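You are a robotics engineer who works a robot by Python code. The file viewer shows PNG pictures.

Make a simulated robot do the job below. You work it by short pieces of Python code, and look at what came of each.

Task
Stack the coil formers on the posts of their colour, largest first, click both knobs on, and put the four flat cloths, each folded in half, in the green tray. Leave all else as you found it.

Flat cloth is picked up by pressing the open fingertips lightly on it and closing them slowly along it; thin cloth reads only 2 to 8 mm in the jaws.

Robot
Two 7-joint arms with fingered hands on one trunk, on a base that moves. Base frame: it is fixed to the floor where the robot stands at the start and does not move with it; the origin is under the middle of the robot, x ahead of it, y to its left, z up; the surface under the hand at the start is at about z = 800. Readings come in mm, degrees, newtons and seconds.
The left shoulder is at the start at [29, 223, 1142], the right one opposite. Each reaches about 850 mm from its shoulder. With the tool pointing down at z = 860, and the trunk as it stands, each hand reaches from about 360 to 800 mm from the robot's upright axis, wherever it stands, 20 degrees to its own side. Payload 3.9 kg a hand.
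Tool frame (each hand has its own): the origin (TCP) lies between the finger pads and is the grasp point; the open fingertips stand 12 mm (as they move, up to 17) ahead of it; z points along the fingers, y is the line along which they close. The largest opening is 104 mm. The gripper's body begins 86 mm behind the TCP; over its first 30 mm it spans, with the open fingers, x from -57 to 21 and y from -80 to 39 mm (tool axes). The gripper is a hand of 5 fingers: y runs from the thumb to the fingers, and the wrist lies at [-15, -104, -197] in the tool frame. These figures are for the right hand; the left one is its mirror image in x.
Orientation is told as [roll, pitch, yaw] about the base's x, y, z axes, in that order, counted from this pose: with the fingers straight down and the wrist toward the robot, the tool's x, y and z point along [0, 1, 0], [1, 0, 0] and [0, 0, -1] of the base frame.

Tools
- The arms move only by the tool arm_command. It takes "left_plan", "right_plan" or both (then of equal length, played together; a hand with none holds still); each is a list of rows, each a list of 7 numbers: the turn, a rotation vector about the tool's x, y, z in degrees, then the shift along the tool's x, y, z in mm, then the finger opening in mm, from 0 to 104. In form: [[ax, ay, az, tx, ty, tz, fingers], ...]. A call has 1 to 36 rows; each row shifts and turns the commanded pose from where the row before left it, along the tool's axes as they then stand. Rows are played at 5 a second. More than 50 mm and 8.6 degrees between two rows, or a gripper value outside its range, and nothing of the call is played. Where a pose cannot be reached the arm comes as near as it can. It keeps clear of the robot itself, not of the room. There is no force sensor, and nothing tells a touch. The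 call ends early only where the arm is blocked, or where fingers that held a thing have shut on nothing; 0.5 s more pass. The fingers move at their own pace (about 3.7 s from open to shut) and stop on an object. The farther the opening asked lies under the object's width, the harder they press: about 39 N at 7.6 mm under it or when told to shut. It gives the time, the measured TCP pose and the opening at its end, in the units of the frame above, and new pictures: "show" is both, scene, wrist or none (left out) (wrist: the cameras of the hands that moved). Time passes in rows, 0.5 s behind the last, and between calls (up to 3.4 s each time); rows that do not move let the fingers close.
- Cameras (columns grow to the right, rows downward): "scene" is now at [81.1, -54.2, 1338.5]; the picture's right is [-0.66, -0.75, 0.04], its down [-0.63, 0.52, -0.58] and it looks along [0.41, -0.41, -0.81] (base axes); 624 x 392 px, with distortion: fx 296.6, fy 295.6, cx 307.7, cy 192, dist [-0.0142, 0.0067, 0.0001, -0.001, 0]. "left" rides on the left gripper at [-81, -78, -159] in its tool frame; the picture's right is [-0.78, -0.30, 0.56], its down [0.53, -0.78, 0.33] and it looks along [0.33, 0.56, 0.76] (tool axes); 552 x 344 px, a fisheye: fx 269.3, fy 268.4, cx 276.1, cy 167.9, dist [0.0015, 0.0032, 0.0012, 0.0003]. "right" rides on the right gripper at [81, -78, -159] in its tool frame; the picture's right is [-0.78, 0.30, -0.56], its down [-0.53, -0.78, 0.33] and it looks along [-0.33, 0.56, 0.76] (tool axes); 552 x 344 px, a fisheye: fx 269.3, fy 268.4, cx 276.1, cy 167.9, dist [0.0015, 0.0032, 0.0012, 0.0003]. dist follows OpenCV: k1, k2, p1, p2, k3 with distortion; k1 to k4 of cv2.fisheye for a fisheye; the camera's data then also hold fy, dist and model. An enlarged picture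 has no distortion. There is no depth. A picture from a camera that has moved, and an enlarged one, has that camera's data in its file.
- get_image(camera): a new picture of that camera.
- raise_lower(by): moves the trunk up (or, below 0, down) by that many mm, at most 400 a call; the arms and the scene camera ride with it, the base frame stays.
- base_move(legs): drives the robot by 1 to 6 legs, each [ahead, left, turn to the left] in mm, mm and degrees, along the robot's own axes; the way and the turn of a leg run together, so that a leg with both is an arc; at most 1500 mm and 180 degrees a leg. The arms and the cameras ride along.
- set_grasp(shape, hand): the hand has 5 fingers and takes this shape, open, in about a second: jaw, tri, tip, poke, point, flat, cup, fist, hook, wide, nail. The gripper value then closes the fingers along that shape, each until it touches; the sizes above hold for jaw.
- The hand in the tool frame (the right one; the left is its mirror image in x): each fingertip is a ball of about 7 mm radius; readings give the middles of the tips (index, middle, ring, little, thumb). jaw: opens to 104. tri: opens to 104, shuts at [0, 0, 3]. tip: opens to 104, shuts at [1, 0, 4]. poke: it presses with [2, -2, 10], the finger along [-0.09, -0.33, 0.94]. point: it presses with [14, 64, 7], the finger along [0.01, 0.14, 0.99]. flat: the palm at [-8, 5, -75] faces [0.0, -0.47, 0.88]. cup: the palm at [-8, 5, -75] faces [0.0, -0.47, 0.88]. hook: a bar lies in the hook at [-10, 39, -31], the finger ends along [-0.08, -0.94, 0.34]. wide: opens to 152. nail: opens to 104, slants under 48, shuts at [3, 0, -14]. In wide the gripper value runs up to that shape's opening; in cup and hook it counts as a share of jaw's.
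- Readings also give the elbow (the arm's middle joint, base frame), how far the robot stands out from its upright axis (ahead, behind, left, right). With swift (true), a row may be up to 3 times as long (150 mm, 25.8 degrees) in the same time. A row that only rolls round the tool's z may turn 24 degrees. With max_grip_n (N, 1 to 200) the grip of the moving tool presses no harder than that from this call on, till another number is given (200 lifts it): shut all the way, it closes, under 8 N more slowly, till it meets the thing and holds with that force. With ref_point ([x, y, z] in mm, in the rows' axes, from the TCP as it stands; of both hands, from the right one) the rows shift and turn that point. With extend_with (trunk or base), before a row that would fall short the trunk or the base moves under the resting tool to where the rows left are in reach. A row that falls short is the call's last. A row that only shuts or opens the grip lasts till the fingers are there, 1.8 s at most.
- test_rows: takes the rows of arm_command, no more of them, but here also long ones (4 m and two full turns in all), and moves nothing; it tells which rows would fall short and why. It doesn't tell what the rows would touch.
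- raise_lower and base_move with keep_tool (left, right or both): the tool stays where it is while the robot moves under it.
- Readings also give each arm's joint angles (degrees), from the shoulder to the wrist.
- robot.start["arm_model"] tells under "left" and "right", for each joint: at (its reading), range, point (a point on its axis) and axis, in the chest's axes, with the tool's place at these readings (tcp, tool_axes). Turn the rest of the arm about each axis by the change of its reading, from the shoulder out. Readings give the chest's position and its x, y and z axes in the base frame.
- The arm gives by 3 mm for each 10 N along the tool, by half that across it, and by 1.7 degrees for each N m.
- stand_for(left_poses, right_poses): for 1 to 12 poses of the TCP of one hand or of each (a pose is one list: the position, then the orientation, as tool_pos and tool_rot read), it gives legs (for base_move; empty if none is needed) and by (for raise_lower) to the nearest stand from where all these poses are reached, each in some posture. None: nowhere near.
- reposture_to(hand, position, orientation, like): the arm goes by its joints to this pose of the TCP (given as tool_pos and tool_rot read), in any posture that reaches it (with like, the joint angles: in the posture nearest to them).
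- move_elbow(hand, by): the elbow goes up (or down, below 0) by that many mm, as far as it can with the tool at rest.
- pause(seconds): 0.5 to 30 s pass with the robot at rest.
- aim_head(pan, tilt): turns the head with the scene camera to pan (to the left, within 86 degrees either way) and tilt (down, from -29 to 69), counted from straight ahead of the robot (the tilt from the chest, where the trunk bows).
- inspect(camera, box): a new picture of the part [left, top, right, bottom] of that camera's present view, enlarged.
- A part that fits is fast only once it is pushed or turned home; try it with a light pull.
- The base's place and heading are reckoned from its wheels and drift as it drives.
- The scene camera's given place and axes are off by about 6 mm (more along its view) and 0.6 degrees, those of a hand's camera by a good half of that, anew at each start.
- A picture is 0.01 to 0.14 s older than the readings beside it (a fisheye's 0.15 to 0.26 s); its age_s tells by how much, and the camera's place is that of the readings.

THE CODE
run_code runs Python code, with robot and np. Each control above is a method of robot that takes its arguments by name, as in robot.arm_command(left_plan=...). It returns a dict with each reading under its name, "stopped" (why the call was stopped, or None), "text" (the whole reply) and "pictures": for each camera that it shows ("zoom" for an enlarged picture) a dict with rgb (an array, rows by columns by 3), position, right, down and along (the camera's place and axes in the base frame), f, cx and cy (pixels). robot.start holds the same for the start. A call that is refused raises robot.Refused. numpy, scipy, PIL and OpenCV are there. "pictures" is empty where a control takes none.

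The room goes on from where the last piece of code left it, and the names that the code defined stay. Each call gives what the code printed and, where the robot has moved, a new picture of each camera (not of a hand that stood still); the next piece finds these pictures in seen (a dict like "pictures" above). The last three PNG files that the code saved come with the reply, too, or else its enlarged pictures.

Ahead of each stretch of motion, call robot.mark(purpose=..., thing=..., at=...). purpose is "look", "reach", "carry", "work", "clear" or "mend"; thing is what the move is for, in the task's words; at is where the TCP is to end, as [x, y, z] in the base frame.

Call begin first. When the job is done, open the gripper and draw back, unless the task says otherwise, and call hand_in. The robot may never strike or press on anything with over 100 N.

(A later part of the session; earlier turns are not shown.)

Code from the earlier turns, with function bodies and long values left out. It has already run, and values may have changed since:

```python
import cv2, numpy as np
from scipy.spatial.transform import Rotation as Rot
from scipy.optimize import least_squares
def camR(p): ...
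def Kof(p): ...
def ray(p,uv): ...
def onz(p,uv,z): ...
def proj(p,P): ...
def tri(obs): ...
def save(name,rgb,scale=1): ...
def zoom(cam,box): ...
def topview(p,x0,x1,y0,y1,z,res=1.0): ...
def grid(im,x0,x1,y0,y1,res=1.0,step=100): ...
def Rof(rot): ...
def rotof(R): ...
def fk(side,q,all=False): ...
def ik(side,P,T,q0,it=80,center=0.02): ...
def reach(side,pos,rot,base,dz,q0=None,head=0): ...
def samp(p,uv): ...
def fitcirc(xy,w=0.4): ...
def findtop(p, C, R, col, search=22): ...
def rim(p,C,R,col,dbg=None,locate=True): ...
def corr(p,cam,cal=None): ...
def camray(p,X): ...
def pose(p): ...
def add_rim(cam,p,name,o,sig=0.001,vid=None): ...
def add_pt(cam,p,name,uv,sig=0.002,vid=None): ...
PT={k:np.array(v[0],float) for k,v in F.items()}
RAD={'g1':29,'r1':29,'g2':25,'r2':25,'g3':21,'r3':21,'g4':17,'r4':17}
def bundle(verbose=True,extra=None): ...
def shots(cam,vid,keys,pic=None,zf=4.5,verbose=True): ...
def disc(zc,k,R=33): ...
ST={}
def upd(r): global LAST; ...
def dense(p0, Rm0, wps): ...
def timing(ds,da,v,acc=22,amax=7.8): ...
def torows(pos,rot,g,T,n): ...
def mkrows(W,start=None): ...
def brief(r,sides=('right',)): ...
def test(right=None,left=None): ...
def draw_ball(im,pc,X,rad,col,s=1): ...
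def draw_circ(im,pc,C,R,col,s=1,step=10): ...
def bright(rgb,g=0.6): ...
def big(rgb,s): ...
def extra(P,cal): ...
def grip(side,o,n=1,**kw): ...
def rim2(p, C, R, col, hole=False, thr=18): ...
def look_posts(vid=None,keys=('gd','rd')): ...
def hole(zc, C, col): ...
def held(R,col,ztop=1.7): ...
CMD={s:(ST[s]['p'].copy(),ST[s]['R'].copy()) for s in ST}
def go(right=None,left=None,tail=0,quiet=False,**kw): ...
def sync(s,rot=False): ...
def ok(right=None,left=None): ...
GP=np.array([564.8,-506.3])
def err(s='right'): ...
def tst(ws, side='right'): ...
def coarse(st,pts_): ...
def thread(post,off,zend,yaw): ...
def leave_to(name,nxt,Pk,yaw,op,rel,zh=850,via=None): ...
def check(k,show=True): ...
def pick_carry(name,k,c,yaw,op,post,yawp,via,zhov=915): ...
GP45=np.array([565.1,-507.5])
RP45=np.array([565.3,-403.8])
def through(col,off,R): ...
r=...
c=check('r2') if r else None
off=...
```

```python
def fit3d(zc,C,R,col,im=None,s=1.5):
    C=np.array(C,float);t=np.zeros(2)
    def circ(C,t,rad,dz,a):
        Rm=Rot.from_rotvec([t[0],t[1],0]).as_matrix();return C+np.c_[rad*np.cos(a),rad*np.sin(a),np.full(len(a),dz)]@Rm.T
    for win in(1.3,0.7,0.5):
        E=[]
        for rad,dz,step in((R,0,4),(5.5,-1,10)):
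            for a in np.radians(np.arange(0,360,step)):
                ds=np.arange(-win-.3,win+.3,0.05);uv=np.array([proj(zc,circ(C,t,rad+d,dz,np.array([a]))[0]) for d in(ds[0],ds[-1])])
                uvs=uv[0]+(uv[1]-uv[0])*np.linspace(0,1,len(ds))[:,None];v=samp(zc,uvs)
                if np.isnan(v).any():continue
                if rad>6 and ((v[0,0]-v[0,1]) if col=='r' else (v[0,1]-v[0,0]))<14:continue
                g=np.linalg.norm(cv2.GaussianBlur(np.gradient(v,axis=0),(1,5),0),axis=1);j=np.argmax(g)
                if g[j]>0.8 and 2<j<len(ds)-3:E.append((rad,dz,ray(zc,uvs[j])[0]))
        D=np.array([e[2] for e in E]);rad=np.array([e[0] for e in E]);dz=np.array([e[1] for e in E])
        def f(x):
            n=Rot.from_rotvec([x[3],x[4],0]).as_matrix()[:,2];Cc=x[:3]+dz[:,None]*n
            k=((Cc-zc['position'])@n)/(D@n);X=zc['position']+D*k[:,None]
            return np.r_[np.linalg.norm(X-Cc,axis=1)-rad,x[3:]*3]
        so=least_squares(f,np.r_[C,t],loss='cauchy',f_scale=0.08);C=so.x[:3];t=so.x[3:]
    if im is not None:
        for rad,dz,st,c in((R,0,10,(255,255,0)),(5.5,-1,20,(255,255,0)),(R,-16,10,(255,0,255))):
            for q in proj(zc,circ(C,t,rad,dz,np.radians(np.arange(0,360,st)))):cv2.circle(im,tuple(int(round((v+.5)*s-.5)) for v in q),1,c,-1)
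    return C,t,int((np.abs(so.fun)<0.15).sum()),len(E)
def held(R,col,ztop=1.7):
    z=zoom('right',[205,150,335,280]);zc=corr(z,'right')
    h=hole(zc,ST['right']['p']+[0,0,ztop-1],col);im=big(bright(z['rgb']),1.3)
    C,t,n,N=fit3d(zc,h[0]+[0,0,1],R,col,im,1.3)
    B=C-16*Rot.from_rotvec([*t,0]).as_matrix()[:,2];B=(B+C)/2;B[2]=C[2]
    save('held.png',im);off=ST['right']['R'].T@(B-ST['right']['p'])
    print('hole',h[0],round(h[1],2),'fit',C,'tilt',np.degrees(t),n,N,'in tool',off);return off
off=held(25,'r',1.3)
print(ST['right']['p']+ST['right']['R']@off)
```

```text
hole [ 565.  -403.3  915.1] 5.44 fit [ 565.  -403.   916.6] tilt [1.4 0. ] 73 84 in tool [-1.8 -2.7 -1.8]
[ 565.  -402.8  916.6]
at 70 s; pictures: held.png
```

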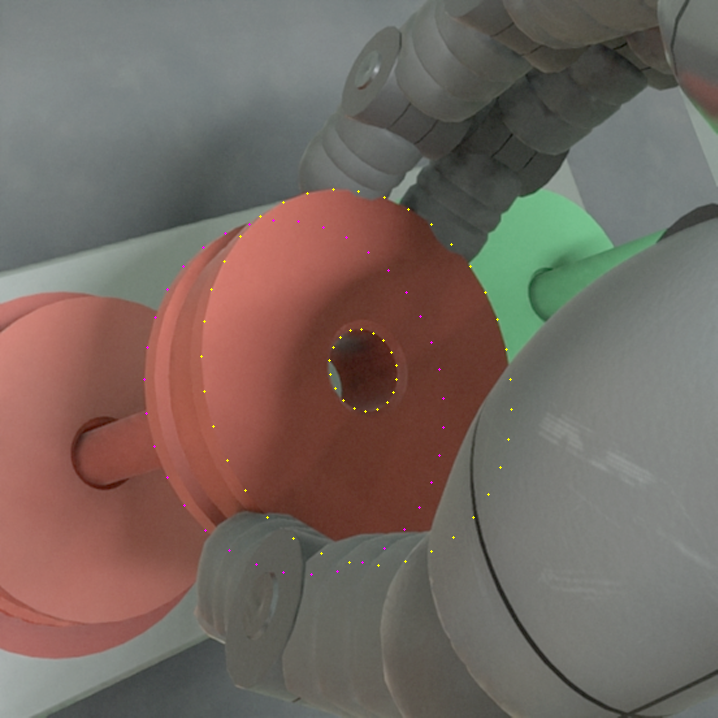

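```python
pw=corr(robot.get_image(camera='right')['pictures']['right'],'right')
r=thread(np.array([565.2,-402.6]),off,845,-45)
v=through('r',off,25)
save('a.png',grid(bright(topview(pw,430,730,-620,-220,801,0.4),.7),430,730,-620,-220,0.4,50))
```

```text
right err [ 0.9  0.2 -0.2] rows 7 t 71.6 stopped: None
  right [568.9, -403.0, 845.0] [0.0, -0.1, -44.9] open 39.7 q [54.9, 41.7, -70.2, 65.1, 30.4, -64.1, 80.3] elbow [205.0, -428.0, 1129.0] 
   tips [[8.8, 25.1, 4.2], [-7.4, 26.2, 3.8], [-25.4, -3.5, -65.4], [-36.8, -5.5, -71.2], [-0.5, -30.6, 3.3]]
  !! ["right joints allow a turn about the tool's z of: [50.0, -50.0]"]
rim (array([ 567.2, -402.5,  846.8]), np.float64(23.531042342203822), np.float64(0.4415681425874034), 26) hole colour [87.1 34.4 27.3] err [ 0.9  0.2 -0.2]
at 72 s; pictures: scene, right, thr.png, a.png
```

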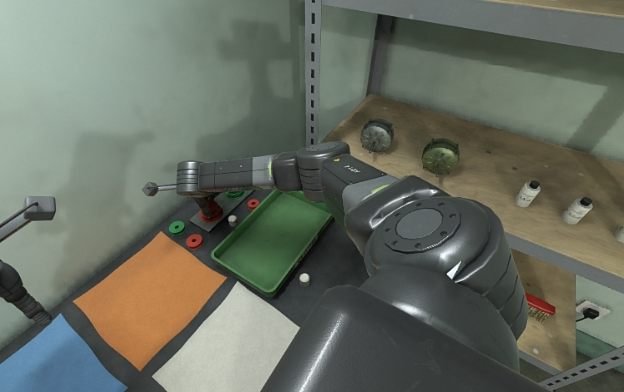

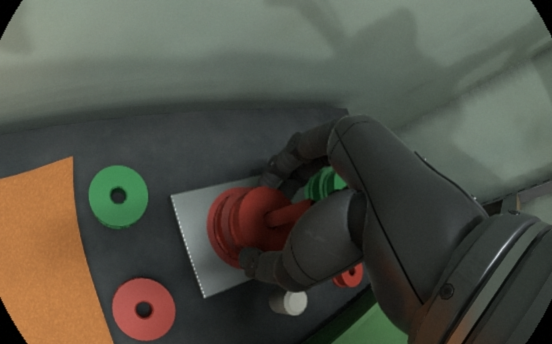

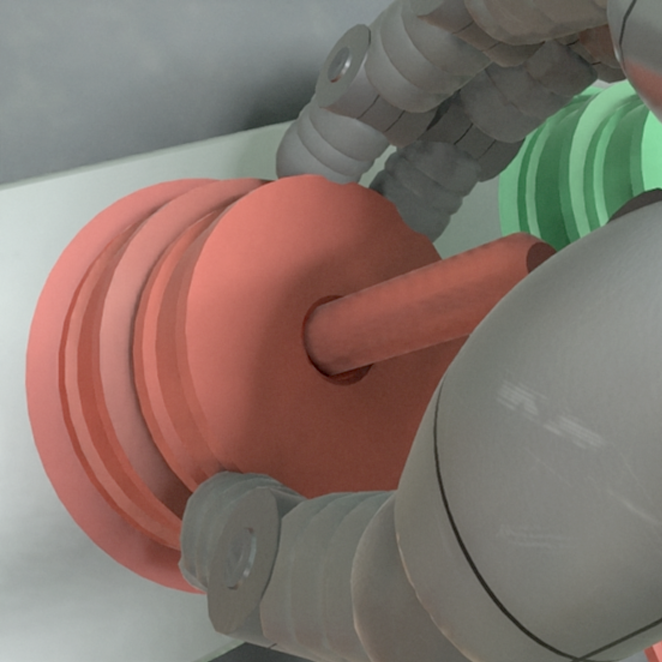

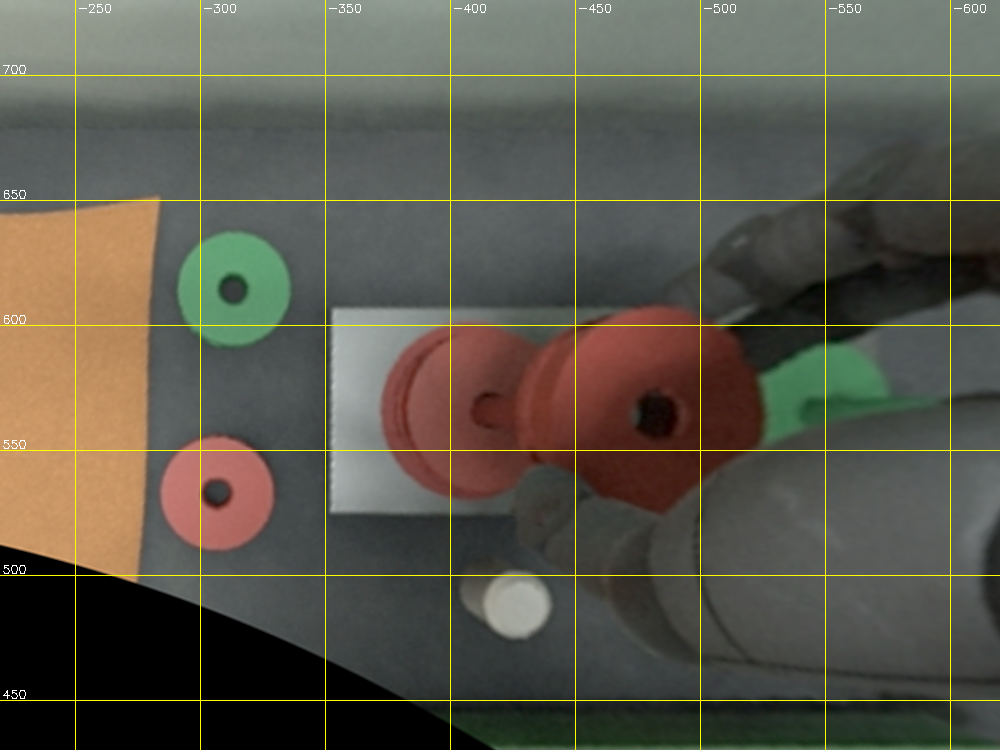

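```python
def leave_to(name,nxt,Pk,yaw,op,rel,zh=850,via=None,zup=948,zin=905,bl=28):
    P=CMD['right'][0];y0=rotof(CMD['right'][1])[2]
    w=[([P[0],P[1],zup],[0,0,y0],rel,35,bl)]+(via or [])+[([Pk[0],Pk[1],zin],[0,0,yaw],op,45,bl),([Pk[0],Pk[1],zh],[0,0,yaw],op,25)]
    if not ok(right=w):return None
    robot.mark(purpose='clear',thing=name,at=[P[0],P[1],930])
    grip('right',rel)
    robot.mark(purpose='reach',thing=nxt,at=[Pk[0],Pk[1],816])
    return go(right=w,tail=1)
r=leave_to('second red coil former','third green coil former',PT['g3'],-40,56,64,zup=935,zin=930,bl=24)
c=check('g3') if r else None
z=zoom('left',[440,0,552,125]);save('a.png',bright(z['rgb']),1.5)
z=zoom('scene',[120,150,224,250]);save('b.png',bright(z['rgb']),1.5)
```

```text
t 73.4 stopped: None
  right [569.0, -403.0, 845.6] [0.1, -0.1, -44.9] open 64.9 q [55.0, 41.8, -70.1, 65.1, 30.4, -64.1, 80.3] elbow [205.0, -428.0, 1129.0] 
   tips [[8.9, 39.7, 3.6], [-8.4, 39.4, 3.8], [-24.8, -5.3, -55.9], [-35.7, -8.4, -61.2], [0.6, -40.2, 2.1]]
  !! ["right joints allow a turn about the tool's z of: [50.0, -50.0]"]
right err [ 1.3  0.3 -0.2] rows 10 t 75.6 stopped: None
  right [612.0, -312.5, 849.8] [0.1, 0.1, -40.1] open 56.1 q [59.7, 29.2, -72.9, 56.3, 29.9, -64.9, 78.7] elbow [249.0, -367.0, 1126.0] 
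   tips [[9.0, 35.3, 4.0], [-7.4, 35.0, 4.4], [-25.0, -6.8, -54.4], [-37.4, -8.2, -60.8], [0.4, -36.0, 3.5]]
  !! ["right joints allow a turn about the tool's z of: [40.0, -50.0]"]
g3 by size [ 613.  -313.2  814.9] on plane [ 612.9 -311.5  817.9] n 61 d [ 2.4 -0.3 -3. ]
at 76 s; pictures: scene, right, chk.png, a.png, b.png
```

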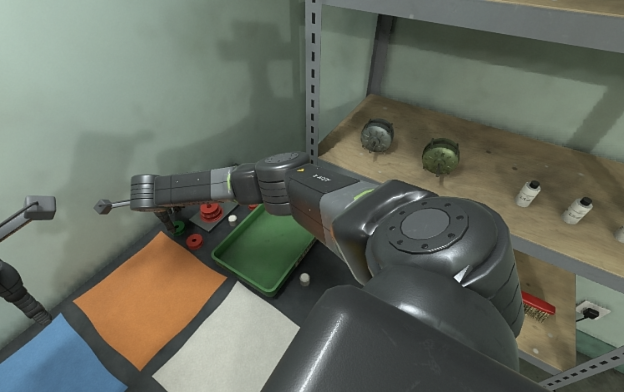

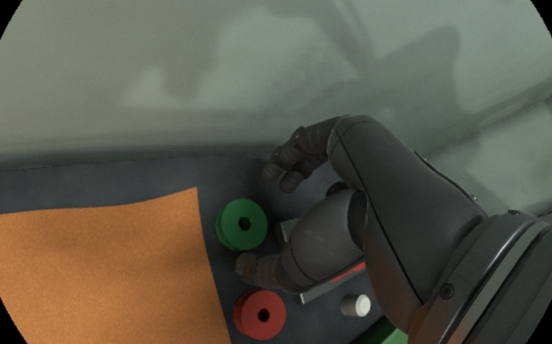

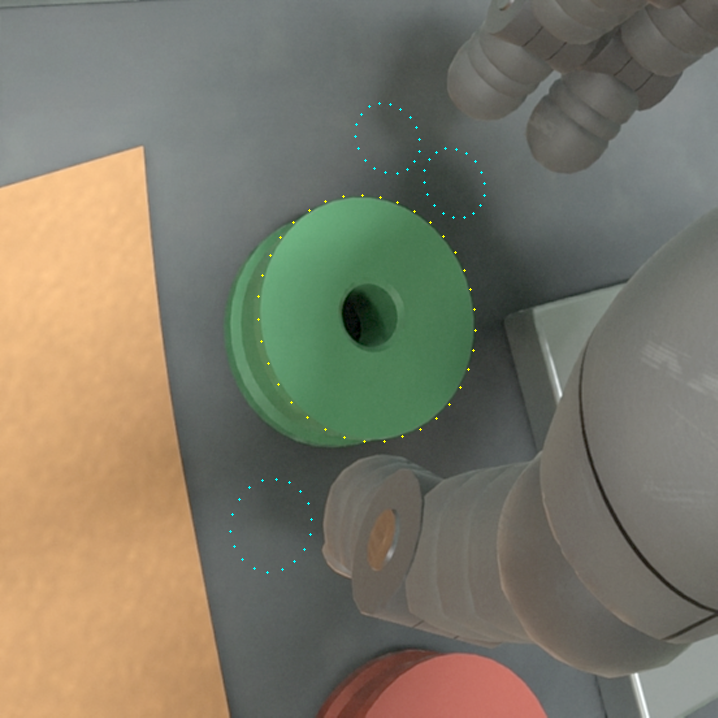

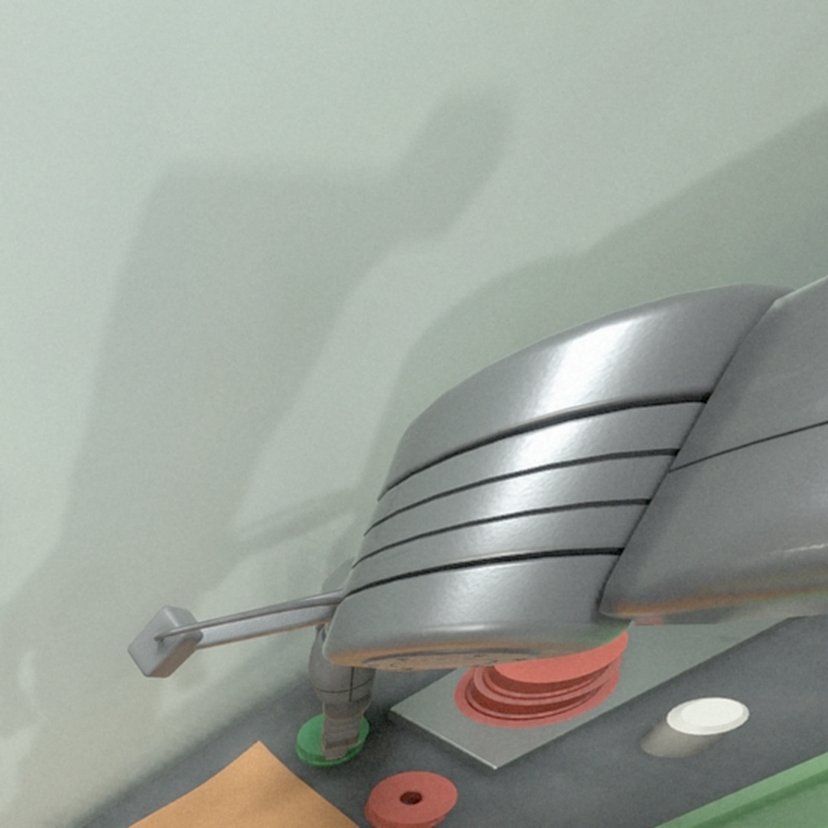

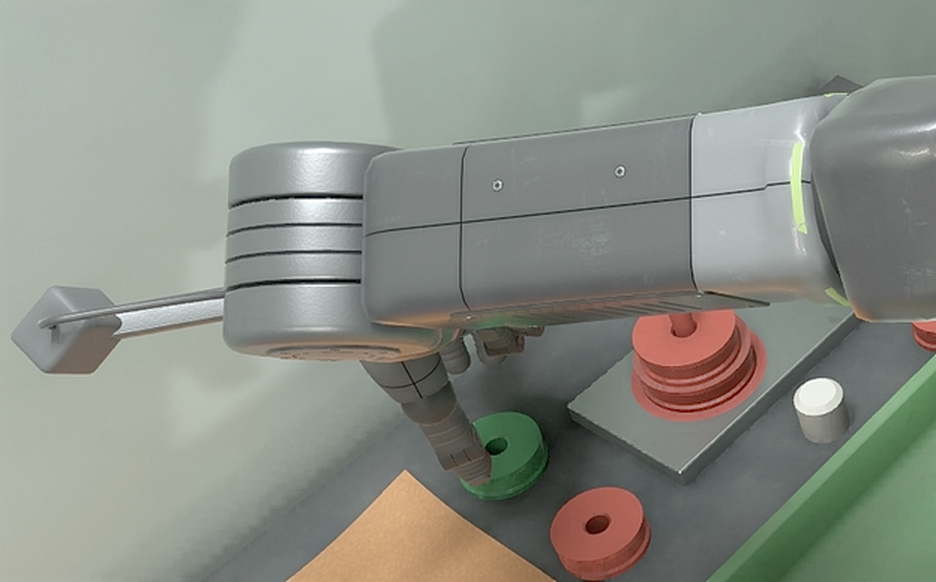

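```python
def pick_carry(name,k,c,yaw,op,post,yawp,via,zhov=915,ztr=950,bl=28):
    e=err();zt=c[2]-1.8
    robot.mark(purpose='reach',thing=name,at=[c[0],c[1],zt])
    go(right=[([c[0]-e[0],c[1]-e[1],zt-e[2]],[0,0,yaw],op,16)])
    r=grip('right',10,max_grip_n=12)
    if abs(r['right_opening']-(2*RAD[k]-8))>5:print('odd opening');return None
    off=held(RAD[k],k[0],ztop=c[2]-ST['right']['p'][2])
    P=CMD['right'][0];T=post-(Rof([0,0,yawp])@off)[:2]-[0.8,-0.3]
    w=via(P)+[([*T,ztr],[0,0,yawp],10,45,bl),([*T,zhov],[0,0,yawp],10,20)]
    if not ok(right=w):return None
    robot.mark(purpose='carry',thing=name,at=[*T,860])
    go(right=w,tail=1)
    off=held(RAD[k],k[0],ztop=-off[2]);print('hole at',ST['right']['p']+ST['right']['R']@off)
    look_posts();return off
off=pick_carry('third green coil former','g3',c,-40,56,GP45,-45,lambda P:[([P[0]-3,P[1],940],[0,0,-40],10,35,35)],ztr=940,bl=22)
```

```text
right err [ 0.6  0.7 -0.3] rows 3 t 76.6 stopped: None
  right [612.2, -312.4, 813.7] [0.1, 0.1, -40.1] open 56.1 q [57.4, 25.8, -72.9, 49.2, 28.1, -59.7, 78.8] elbow [249.0, -349.0, 1112.0] 
   tips [[9.0, 35.3, 4.0], [-7.4, 35.0, 4.4], [-25.0, -6.8, -54.4], [-37.4, -8.2, -60.8], [0.4, -36.0, 3.5]]
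  !! ["right joints allow a turn about the tool's z of: [30.0, -50.0]"]
t 78.0 stopped: None
  right [612.3, -312.5, 814.1] [0.1, 0.0, -40.1] open 33.0 q [57.4, 25.9, -73.0, 49.3, 28.1, -59.7, 78.9] elbow [249.0, -349.0, 1112.0] 
   tips [[9.6, 22.8, 4.6], [-9.8, 23.9, 4.1], [-24.8, -8.0, -60.5], [-36.2, -7.3, -67.0], [0.0, -25.3, 3.3]]
  !! ["right joints allow a turn about the tool's z of: [30.0, -50.0]"]
hole [ 612.  -312.9  814.6] 5.52 fit [ 612.  -312.1  816.8] tilt [1.  0.4] 95 106 in tool [ 0.1 -0.6 -2.7]
right err [ 0.9 -0.3 -0.5] rows 11 t 80.6 stopped: None
  right [565.5, -508.0, 914.5] [0.1, -0.1, -45.0] open 33.2 q [60.2, 52.1, -67.6, 63.6, 40.7, -61.2, 65.8] elbow [182.0, -471.0, 1169.0] 
   tips [[8.8, 22.5, 4.4], [-9.2, 22.9, 4.6], [-25.3, -5.0, -66.7], [-37.5, -6.4, -70.8], [0.0, -25.3, 3.3]]
  !! ["right joints allow a turn about the tool's z of: [50.0, -80.0]"]
hole [ 564.4 -507.4  916.2] 5.5 fit [ 564.4 -507.6  917. ] tilt [ 0.8 -0.9] 82 96 in tool [-0.3 -1.  -2.5]
hole at [ 564.6 -507.5  917. ]
gd (array([ 564.9, -506. ,  814. ]), np.float64(33.680443651082754), np.float64(0.038064688602027275), 61)
rd (array([ 565.6, -402.8,  814. ]), np.float64(33.64588745770994), np.float64(0.04484156547261975), 90)
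at 81 s; pictures: scene, right, held.png
```

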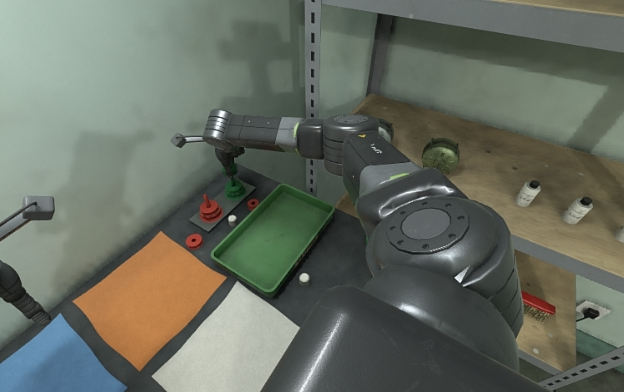

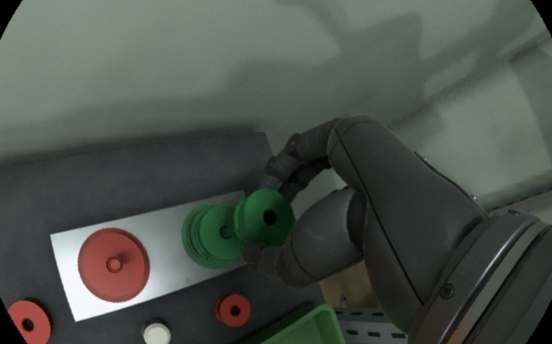

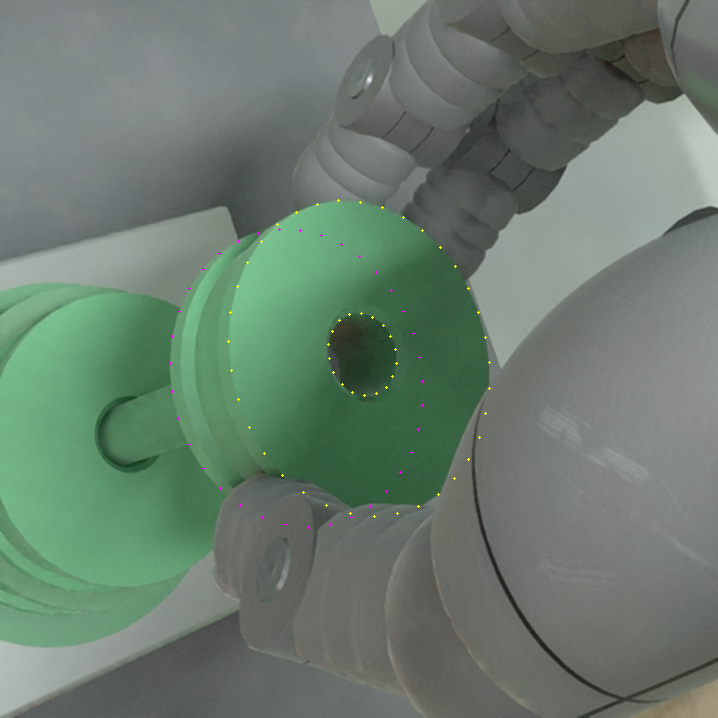

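```python
r=thread(np.array([564.9,-507.0]),off,860,-45)
v=through('g',off,21)
```

```text
right err [0.7 0.2 0.2] rows 6 t 82.3 stopped: None
  right [565.7, -507.1, 860.7] [0.1, -0.2, -44.9] open 33.2 q [56.0, 48.0, -67.7, 56.6, 38.1, -54.7, 67.1] elbow [188.0, -455.0, 1146.0] 
   tips [[8.4, 23.6, 3.2], [-9.2, 22.9, 4.6], [-25.3, -5.0, -66.7], [-37.5, -6.4, -70.8], [0.0, -25.3, 3.3]]
  !! ["right joints allow a turn about the tool's z of: [50.0, -40.0]"]
rim (array([ 565.2, -507.2,  863.2]), np.float64(20.400184518270212), np.float64(0.13058990395280645), 43) hole colour [31.8 66.7 38. ] err [0.7 0.2 0.2]
at 82 s; pictures: scene, right, thr.png
```

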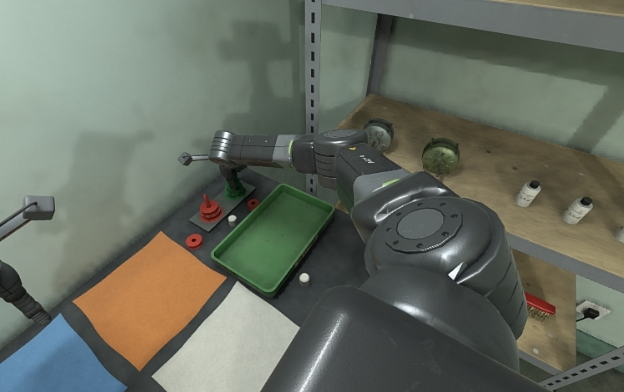

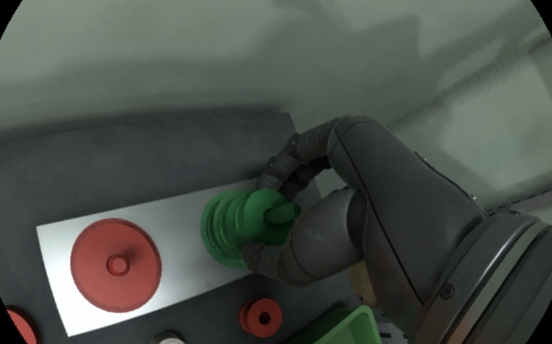

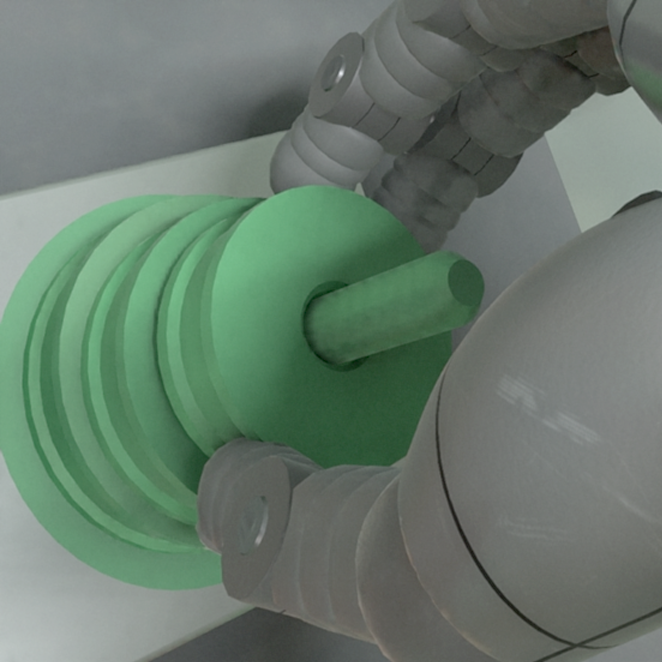

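```python
shots('scene',None,['r3','r4'])
r=leave_to('third green coil former','third red coil former',PT['r3'],-3,56,56,zup=935,zin=930,bl=26)
c=check('r3') if r else None
ZHL=zoom('left',[440,0,552,135]);save('a.png',bright(ZHL['rgb']),1.5)
ZHS=zoom('scene',[140,165,244,265]);save('b.png',bright(ZHS['rgb']),1.5);HP=(ST['right']['p'].copy(),ST['right']['R'].copy())
```

```text
r3 scene [ 533.7 -306.4  817.9] d [-0.2  0.1  0. ] R 21.0 res 0.17 n 67
r4 scene [ 484.7 -498.6  817.9] d [-0.   0.2  0. ] R 16.9 res 0.20 n 70
t 84.1 stopped: None
  right [566.0, -507.2, 860.1] [0.1, -0.2, -44.9] open 55.9 q [56.0, 47.9, -67.7, 56.2, 38.2, -54.6, 66.9] elbow [189.0, -454.0, 1145.0] 
   tips [[8.7, 33.6, 3.5], [-8.8, 34.7, 4.3], [-24.9, -7.4, -56.8], [-36.3, -7.5, -63.5], [0.1, -35.6, 3.1]]
  !! ["right joints allow a turn about the tool's z of: [50.0, -40.0]"]
right err [ 0.7  0.6 -0.8] rows 13 t 87.0 stopped: None
  right [534.5, -305.9, 849.2] [0.1, 0.1, -3.0] open 55.6 q [52.9, 49.2, -74.0, 83.2, 38.5, -47.5, 51.4] elbow [177.0, -459.0, 1136.0] 
   tips [[9.1, 35.0, 4.2], [-8.8, 34.7, 4.3], [-25.1, -6.7, -56.1], [-35.5, -8.1, -61.9], [0.1, -35.6, 3.1]]
  !! ["right joints allow a turn about the tool's z of: [120.0, -30.0]"]
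r3 by size [ 534.4 -306.   816.5] on plane [ 533.9 -305.4  817.9] n 58 d [ 0.5  0.5 -1.3]
at 87 s; pictures: scene, right, chk.png, a.png, b.png
```

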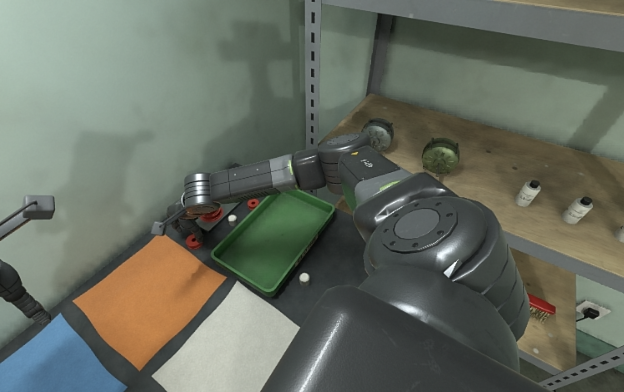

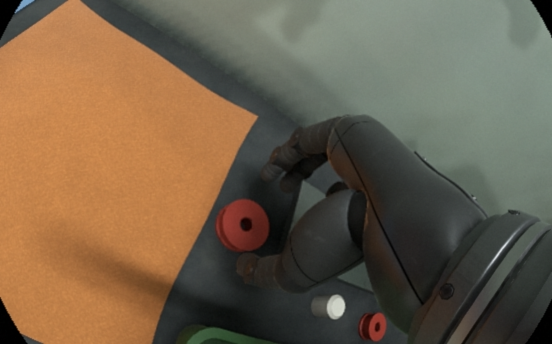

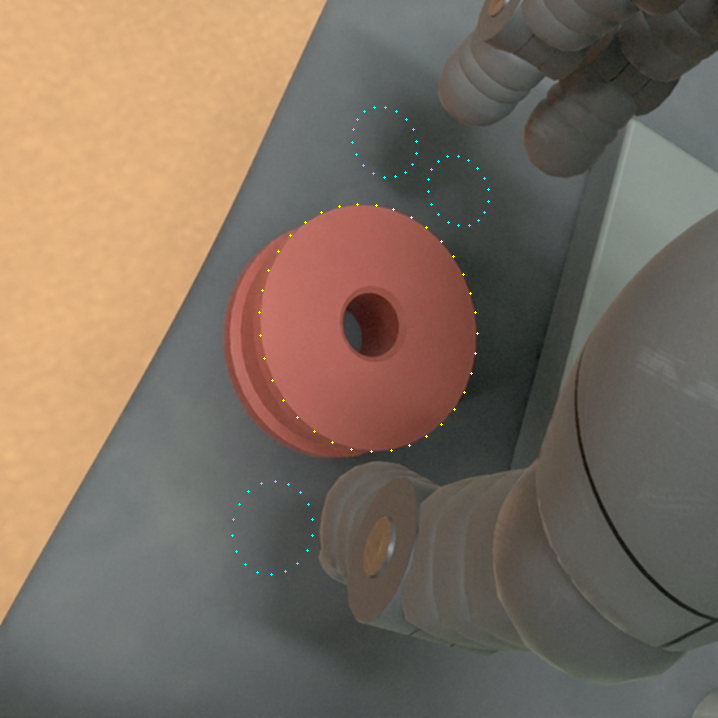

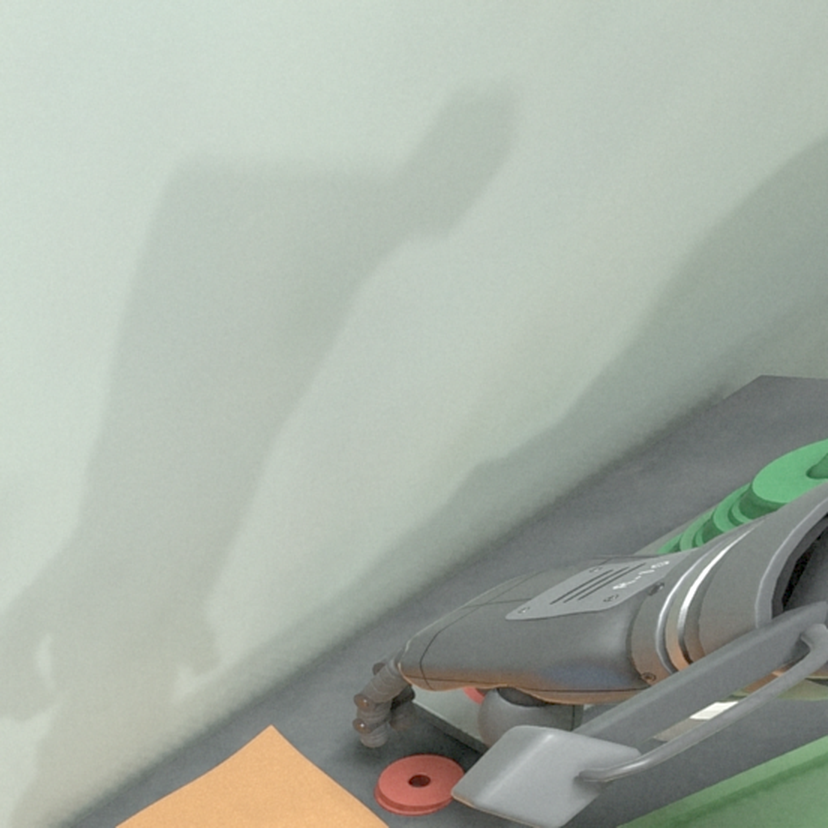

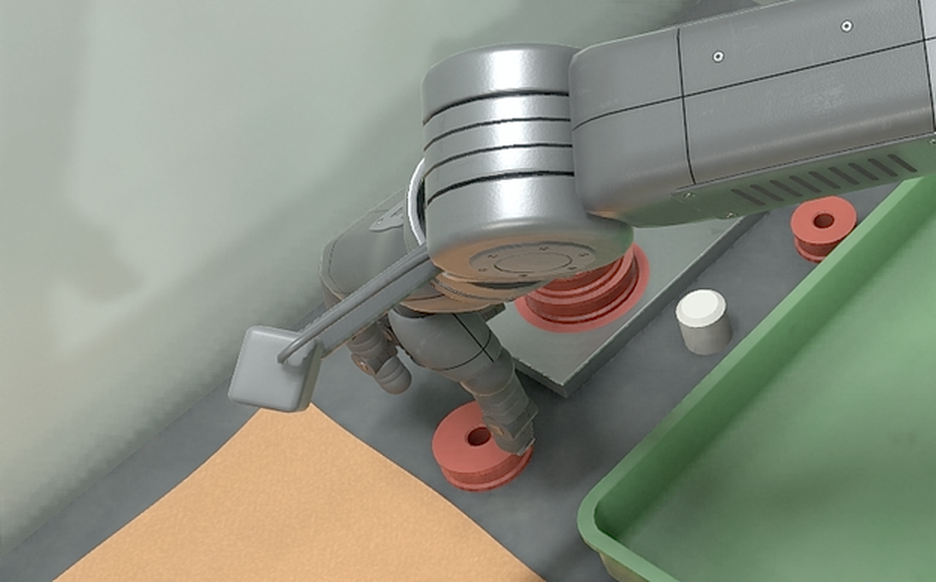

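```python
pic=robot.get_image(camera='right')['pictures']['right'];ZH=zoom('right',[225,105,405,305]);HP2=(ST['right']['p'].copy(),ST['right']['R'].copy())
off=pick_carry('third red coil former','r3',c,-3,56,np.array([565.2,-402.7]),-30,lambda P:[([P[0],P[1]+2,940],[0,0,-8],10,35,35)],ztr=938,bl=20)
def sideview(p,H,x,res=0.25):
    ys=np.arange(-100,80,res);zs=np.arange(-110,20,res);Y,Z=np.meshgrid(ys,zs)
    P=H[0]+np.c_[np.full(Y.size,x),Y.ravel(),Z.ravel()]@H[1].T;uv=proj(p,P).astype(np.float32)
    im=bright(cv2.remap(np.asarray(p['rgb']),uv[:,0].reshape(Y.shape),uv[:,1].reshape(Y.shape),cv2.INTER_CUBIC))
    for y in range(-100,81,20):cc=int((y+100)/res);cv2.line(im,(cc,0),(cc,im.shape[0]),(255,255,0),1);cv2.putText(im,str(y),(cc+2,12),0,0.4,(255,255,255),1)
    for z in range(-100,21,20):rr=int((z+110)/res);cv2.line(im,(0,rr),(im.shape[1],rr),(255,255,0),1);cv2.putText(im,str(z),(2,rr-2),0,0.4,(255,255,255),1)
    return im
save('a.png',np.vstack([sideview(corr(ZH,'right'),HP2,0),sideview(corr(ZHS,'scene'),HP,0)]))
save('b.png',bright(ZH['rgb']),1.5)
```

```text
right err [ 0.1 -0.2 -0.2] rows 3 t 88.1 stopped: None
  right [533.8, -306.7, 815.4] [0.0, 0.1, -3.1] open 55.6 q [50.0, 46.8, -74.1, 78.5, 36.0, -43.6, 51.9] elbow [177.0, -449.0, 1120.0] 
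   tips [[9.1, 35.0, 4.2], [-8.8, 34.7, 4.3], [-25.1, -6.7, -56.1], [-35.5, -8.1, -61.9], [0.1, -35.6, 3.1]]
  !! ["right joints allow a turn about the tool's z of: [110.0, -20.0]"]
t 89.5 stopped: None
  right [533.8, -306.5, 815.4] [0.1, 0.1, -3.1] open 33.0 q [50.0, 46.8, -74.1, 78.5, 36.0, -43.6, 51.9] elbow [177.0, -449.0, 1120.0] 
   tips [[9.2, 22.8, 3.8], [-8.0, 23.7, 4.0], [-25.0, -7.4, -59.9], [-35.9, -7.0, -65.2], [-0.4, -26.0, 3.3]]
  !! ["right joints allow a turn about the tool's z of: [110.0, -20.0]"]
hole [ 533.6 -306.6  815.6] 5.58 fit [ 533.3 -306.2  817.4] tilt [-1.   0.1] 101 113 in tool [ 0.1 -0.6 -2. ]
right err [0.9 0.3 0.3] rows 10 t 91.9 stopped: None
  right [565.7, -402.5, 915.3] [0.1, -0.3, -29.9] open 32.5 q [59.1, 50.9, -69.3, 77.4, 38.5, -62.4, 64.8] elbow [184.0, -466.0, 1162.0] 
   tips [[8.9, 22.1, 3.5], [-9.4, 23.5, 4.4], [-26.2, -5.3, -64.9], [-36.9, -6.3, -69.3], [-0.4, -26.0, 3.3]]
  !! ["right joints allow a turn about the tool's z of: [80.0, -90.0]"]
hole [ 564.7 -401.6  916.3] 5.58 fit [ 564.8 -401.9  917. ] tilt [-0.7  0. ] 90 103 in tool [ 0.  -1.  -1.7]
hole at [ 564.8 -402.   917. ]
gd None
rd (array([ 565.7, -402.3,  814. ]), np.float64(33.82609636084498), np.float64(0.02316724913907109), 66)
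at 92 s; pictures: scene, right, held.png, a.png, b.png
```

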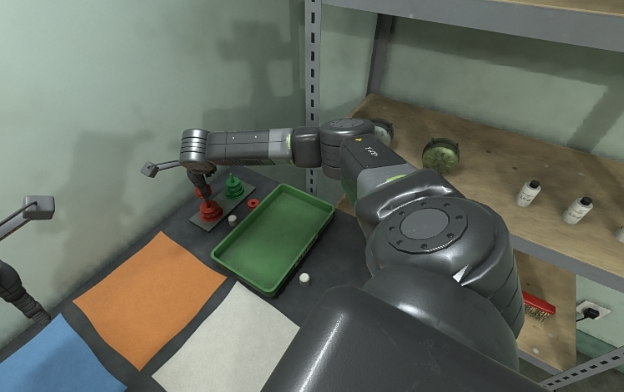

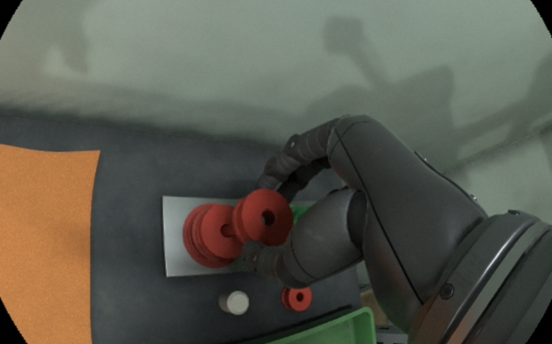

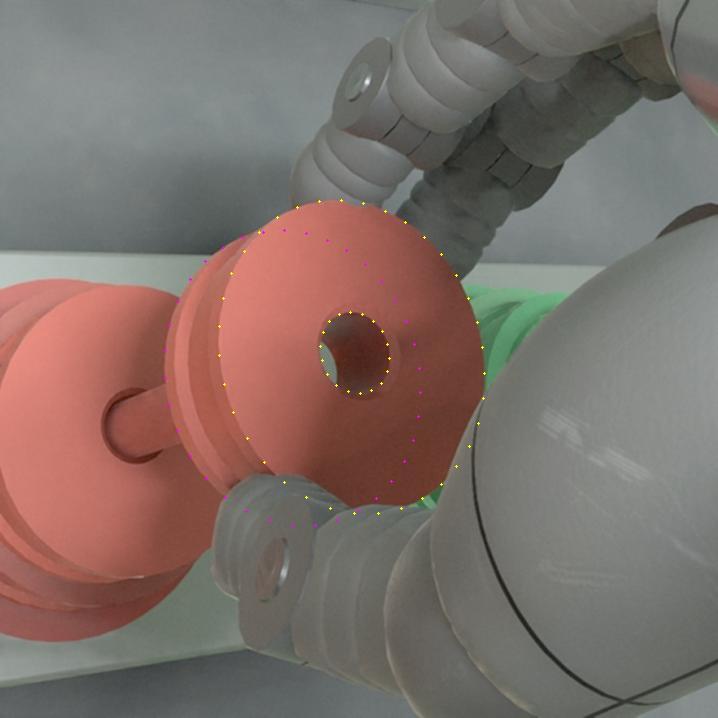

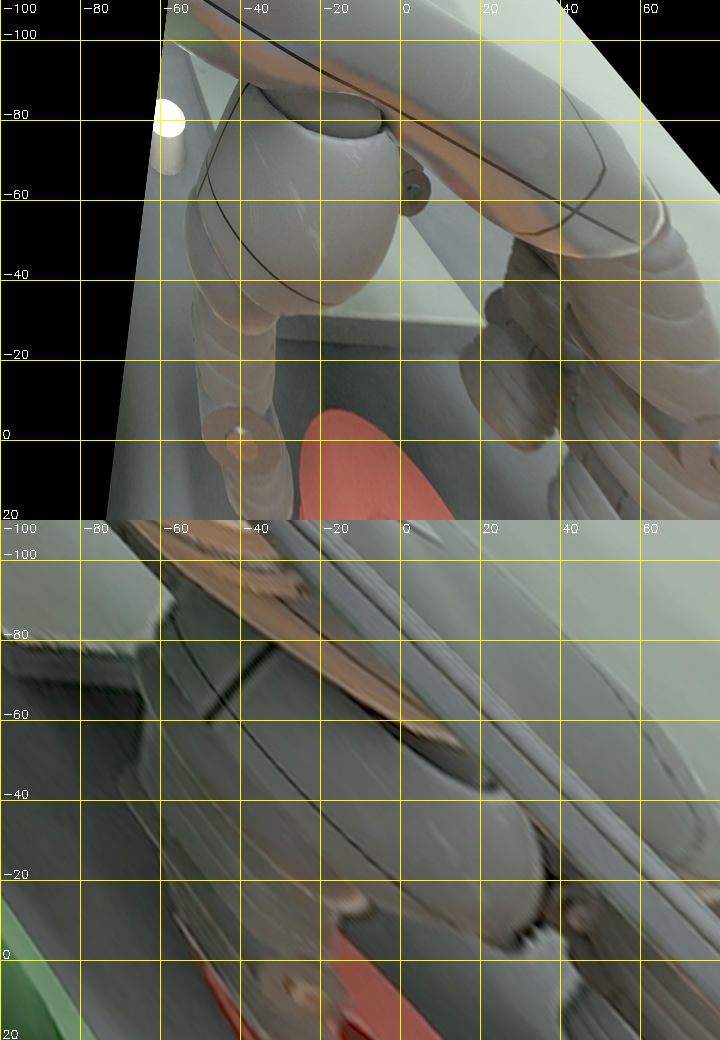

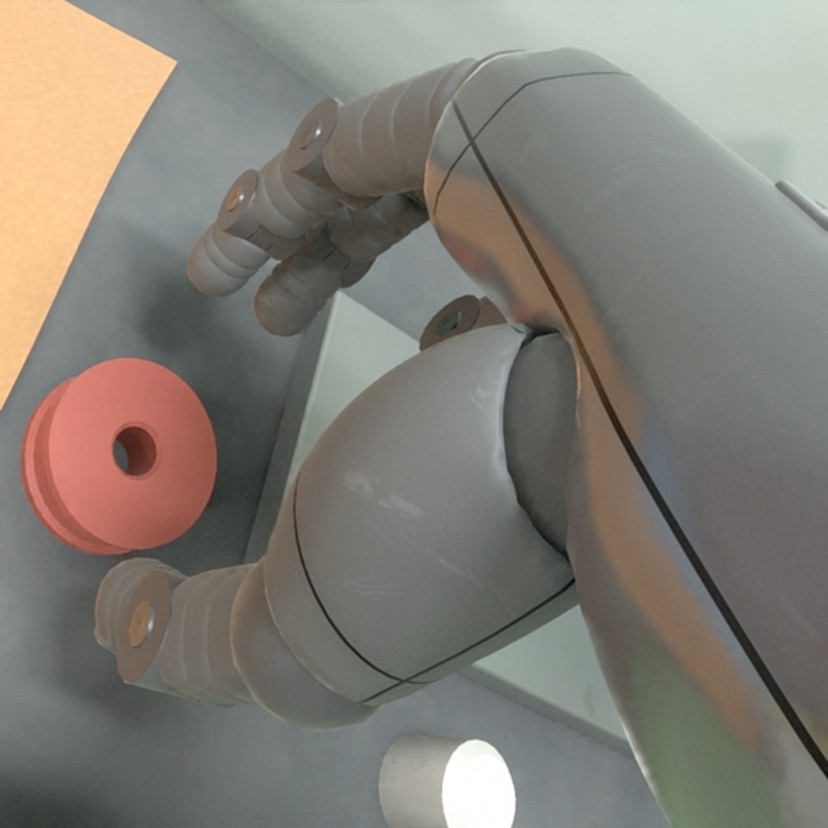

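```python
r=thread(np.array([565.7,-402.6]),off,860.5,-30)
v=through('r',off,21)
```

```text
right err [0.6 0.3 0.2] rows 6 t 93.5 stopped: None
  right [566.3, -403.1, 860.4] [0.1, -0.3, -29.9] open 33.2 q [54.6, 47.4, -69.7, 70.8, 34.9, -56.1, 66.3] elbow [187.0, -452.0, 1139.0] 
   tips [[8.9, 22.1, 3.5], [-9.4, 23.5, 4.4], [-24.9, -4.0, -65.2], [-36.9, -6.3, -69.3], [-0.4, -26.0, 3.3]]
  !! ["right joints allow a turn about the tool's z of: [70.0, -40.0]"]
rim (array([ 565.7, -403. ,  862.1]), np.float64(20.50686406501334), np.float64(0.28203590391847655), 40) hole colour [94.7 34.3 26.9] err [0.6 0.3 0.2]
at 93 s; pictures: scene, right, thr.png
```

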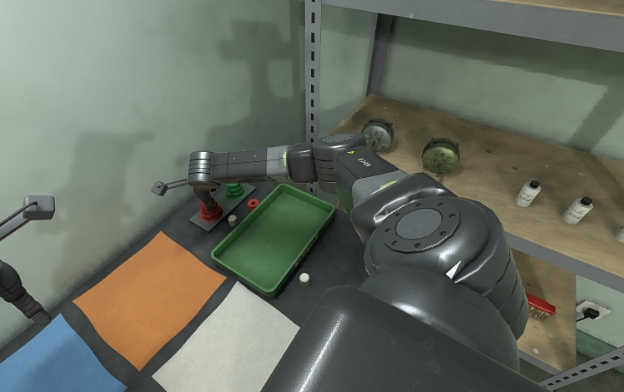

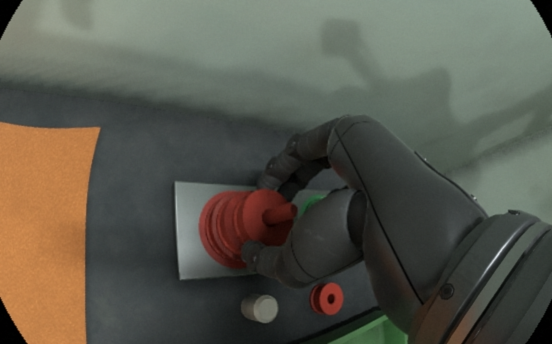

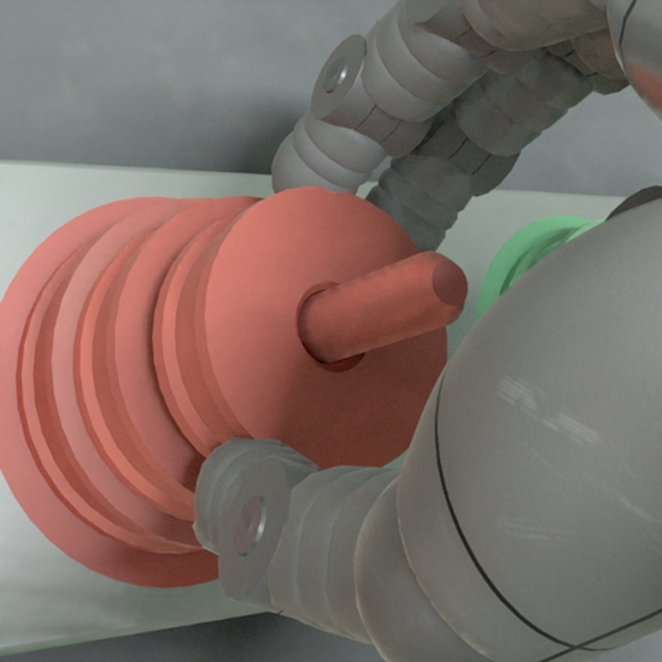

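```python
shots('scene',None,['r4'])
r=leave_to('third red coil former','smallest red coil former',PT['r4'],-72,48,54,zup=930,zin=922,bl=24)
c=check('r4') if r else None
```

```text
r4 scene [ 484.8 -498.6  817.9] d [-0.   0.1  0. ] R 16.8 res 0.12 n 72
t 95.2 stopped: None
  right [566.8, -403.0, 859.8] [0.0, -0.4, -29.9] open 53.8 q [54.6, 47.2, -69.7, 70.5, 34.9, -55.9, 66.3] elbow [187.0, -451.0, 1137.9] 
   tips [[8.9, 34.1, 4.3], [-8.7, 34.6, 4.0], [-24.9, -7.2, -55.9], [-37.7, -7.6, -61.4], [-0.3, -34.5, 3.4]]
  !! ["right joints allow a turn about the tool's z of: [70.0, -40.0]"]
right err [ 0.4  0.7 -0.2] rows 13 t 98.2 stopped: None
  right [485.2, -498.0, 849.8] [0.3, 0.1, -72.1] open 48.3 q [49.7, 53.3, -66.8, 73.8, 32.2, -77.2, 100.5] elbow [156.0, -475.0, 1140.0] 
   tips [[8.8, 30.5, 4.0], [-8.1, 31.1, 4.3], [-25.8, -7.0, -55.7], [-36.0, -7.8, -61.8], [-0.3, -32.0, 3.1]]
  !! ["right joints allow a turn about the tool's z of: [60.0, -60.0]"]
r4 by size [ 485.6 -498.4  817.8] on plane [ 485.6 -498.3  817.9] n 65 d [ 0.8  0.4 -0.1]
at 98 s; pictures: scene, right, chk.png
```

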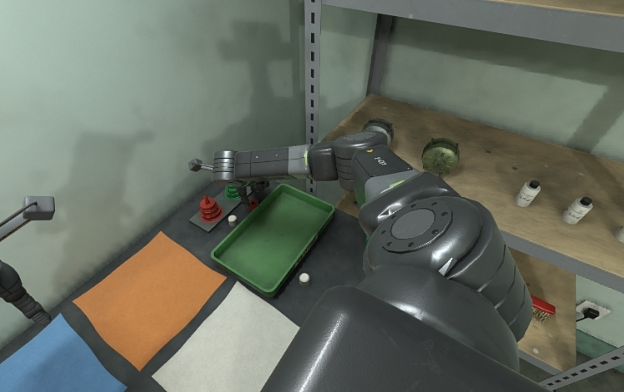

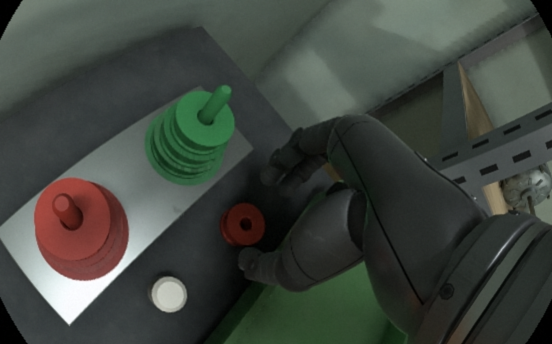

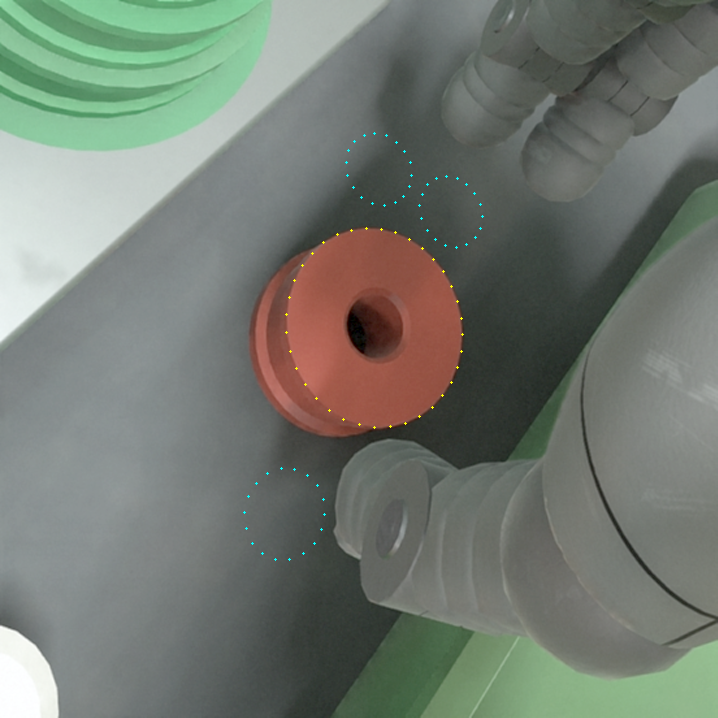

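```python
ZK1=zoom('right',[125,250,215,340]);ZP1=zoom('right',[30,170,110,250]);ZP2=zoom('right',[175,70,255,150])
c[2]=816.8
off=pick_carry('smallest red coil former','r4',c,-72,48,np.array([565.5,-402.7]),-55,lambda P:[([P[0],P[1],935],[0,0,-70],10,35,30)],ztr=936,bl=18)
ZK2=zoom('right',[190,260,280,344])
save('a.png',np.hstack([ZK1['rgb'],ZP1['rgb']]))
```

```text
right err [0.9 0.6 0.1] rows 3 t 99.1 stopped: None
  right [486.0, -498.7, 815.3] [0.3, 0.1, -72.1] open 48.3 q [47.4, 50.2, -67.1, 68.2, 30.3, -73.0, 101.2] elbow [161.0, -463.0, 1124.0] 
   tips [[8.8, 30.5, 4.0], [-8.1, 31.1, 4.3], [-25.8, -7.0, -55.7], [-36.0, -7.8, -61.8], [-0.3, -32.0, 3.1]]
  !! ["right joints allow a turn about the tool's z of: [50.0, -60.0]"]
t 100.5 stopped: None
  right [485.9, -498.6, 815.5] [0.3, 0.1, -72.1] open 26.2 q [47.4, 50.2, -67.1, 68.2, 30.3, -73.0, 101.2] elbow [161.0, -463.0, 1124.0] 
   tips [[8.8, 20.0, 4.1], [-9.1, 20.0, 4.3], [-25.7, -6.9, -61.0], [-35.5, -6.9, -67.6], [-0.1, -22.1, 2.6]]
  !! ["right joints allow a turn about the tool's z of: [50.0, -60.0]"]
hole [ 486.2 -499.8  815.8] 5.51 fit [ 486.3 -499.4  817.4] tilt [1.  0.7] 99 112 in tool [ 0.1  0.7 -1.9]
right err [ 0.5  0.5 -0.1] rows 10 t 102.7 stopped: None
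  right [564.7, -401.3, 914.9] [-0.1, -0.1, -55.1] open 26.5 q [60.5, 43.5, -68.4, 72.3, 32.5, -79.7, 86.4] elbow [212.0, -436.0, 1153.0] 
   tips [[9.2, 19.1, 3.7], [-9.1, 20.0, 4.3], [-25.1, -4.3, -66.4], [-37.5, -5.7, -71.3], [-0.1, -22.1, 2.6]]
  !! ["right joints allow a turn about the tool's z of: [60.0, -120.0]"]
hole [ 564.5 -401.   915.8] 5.43 fit [ 564.4 -401.3  916.3] tilt [ 0.  -0.1] 97 113 in tool [-0.2 -0.2 -1.4]
hole at [ 564.4 -401.3  916.3]
gd None
rd (array([ 566.6, -401.6,  814. ]), np.float64(33.48459475046833), np.float64(0.0335694707512495), 62)
at 103 s; pictures: scene, right, held.png, a.png
```

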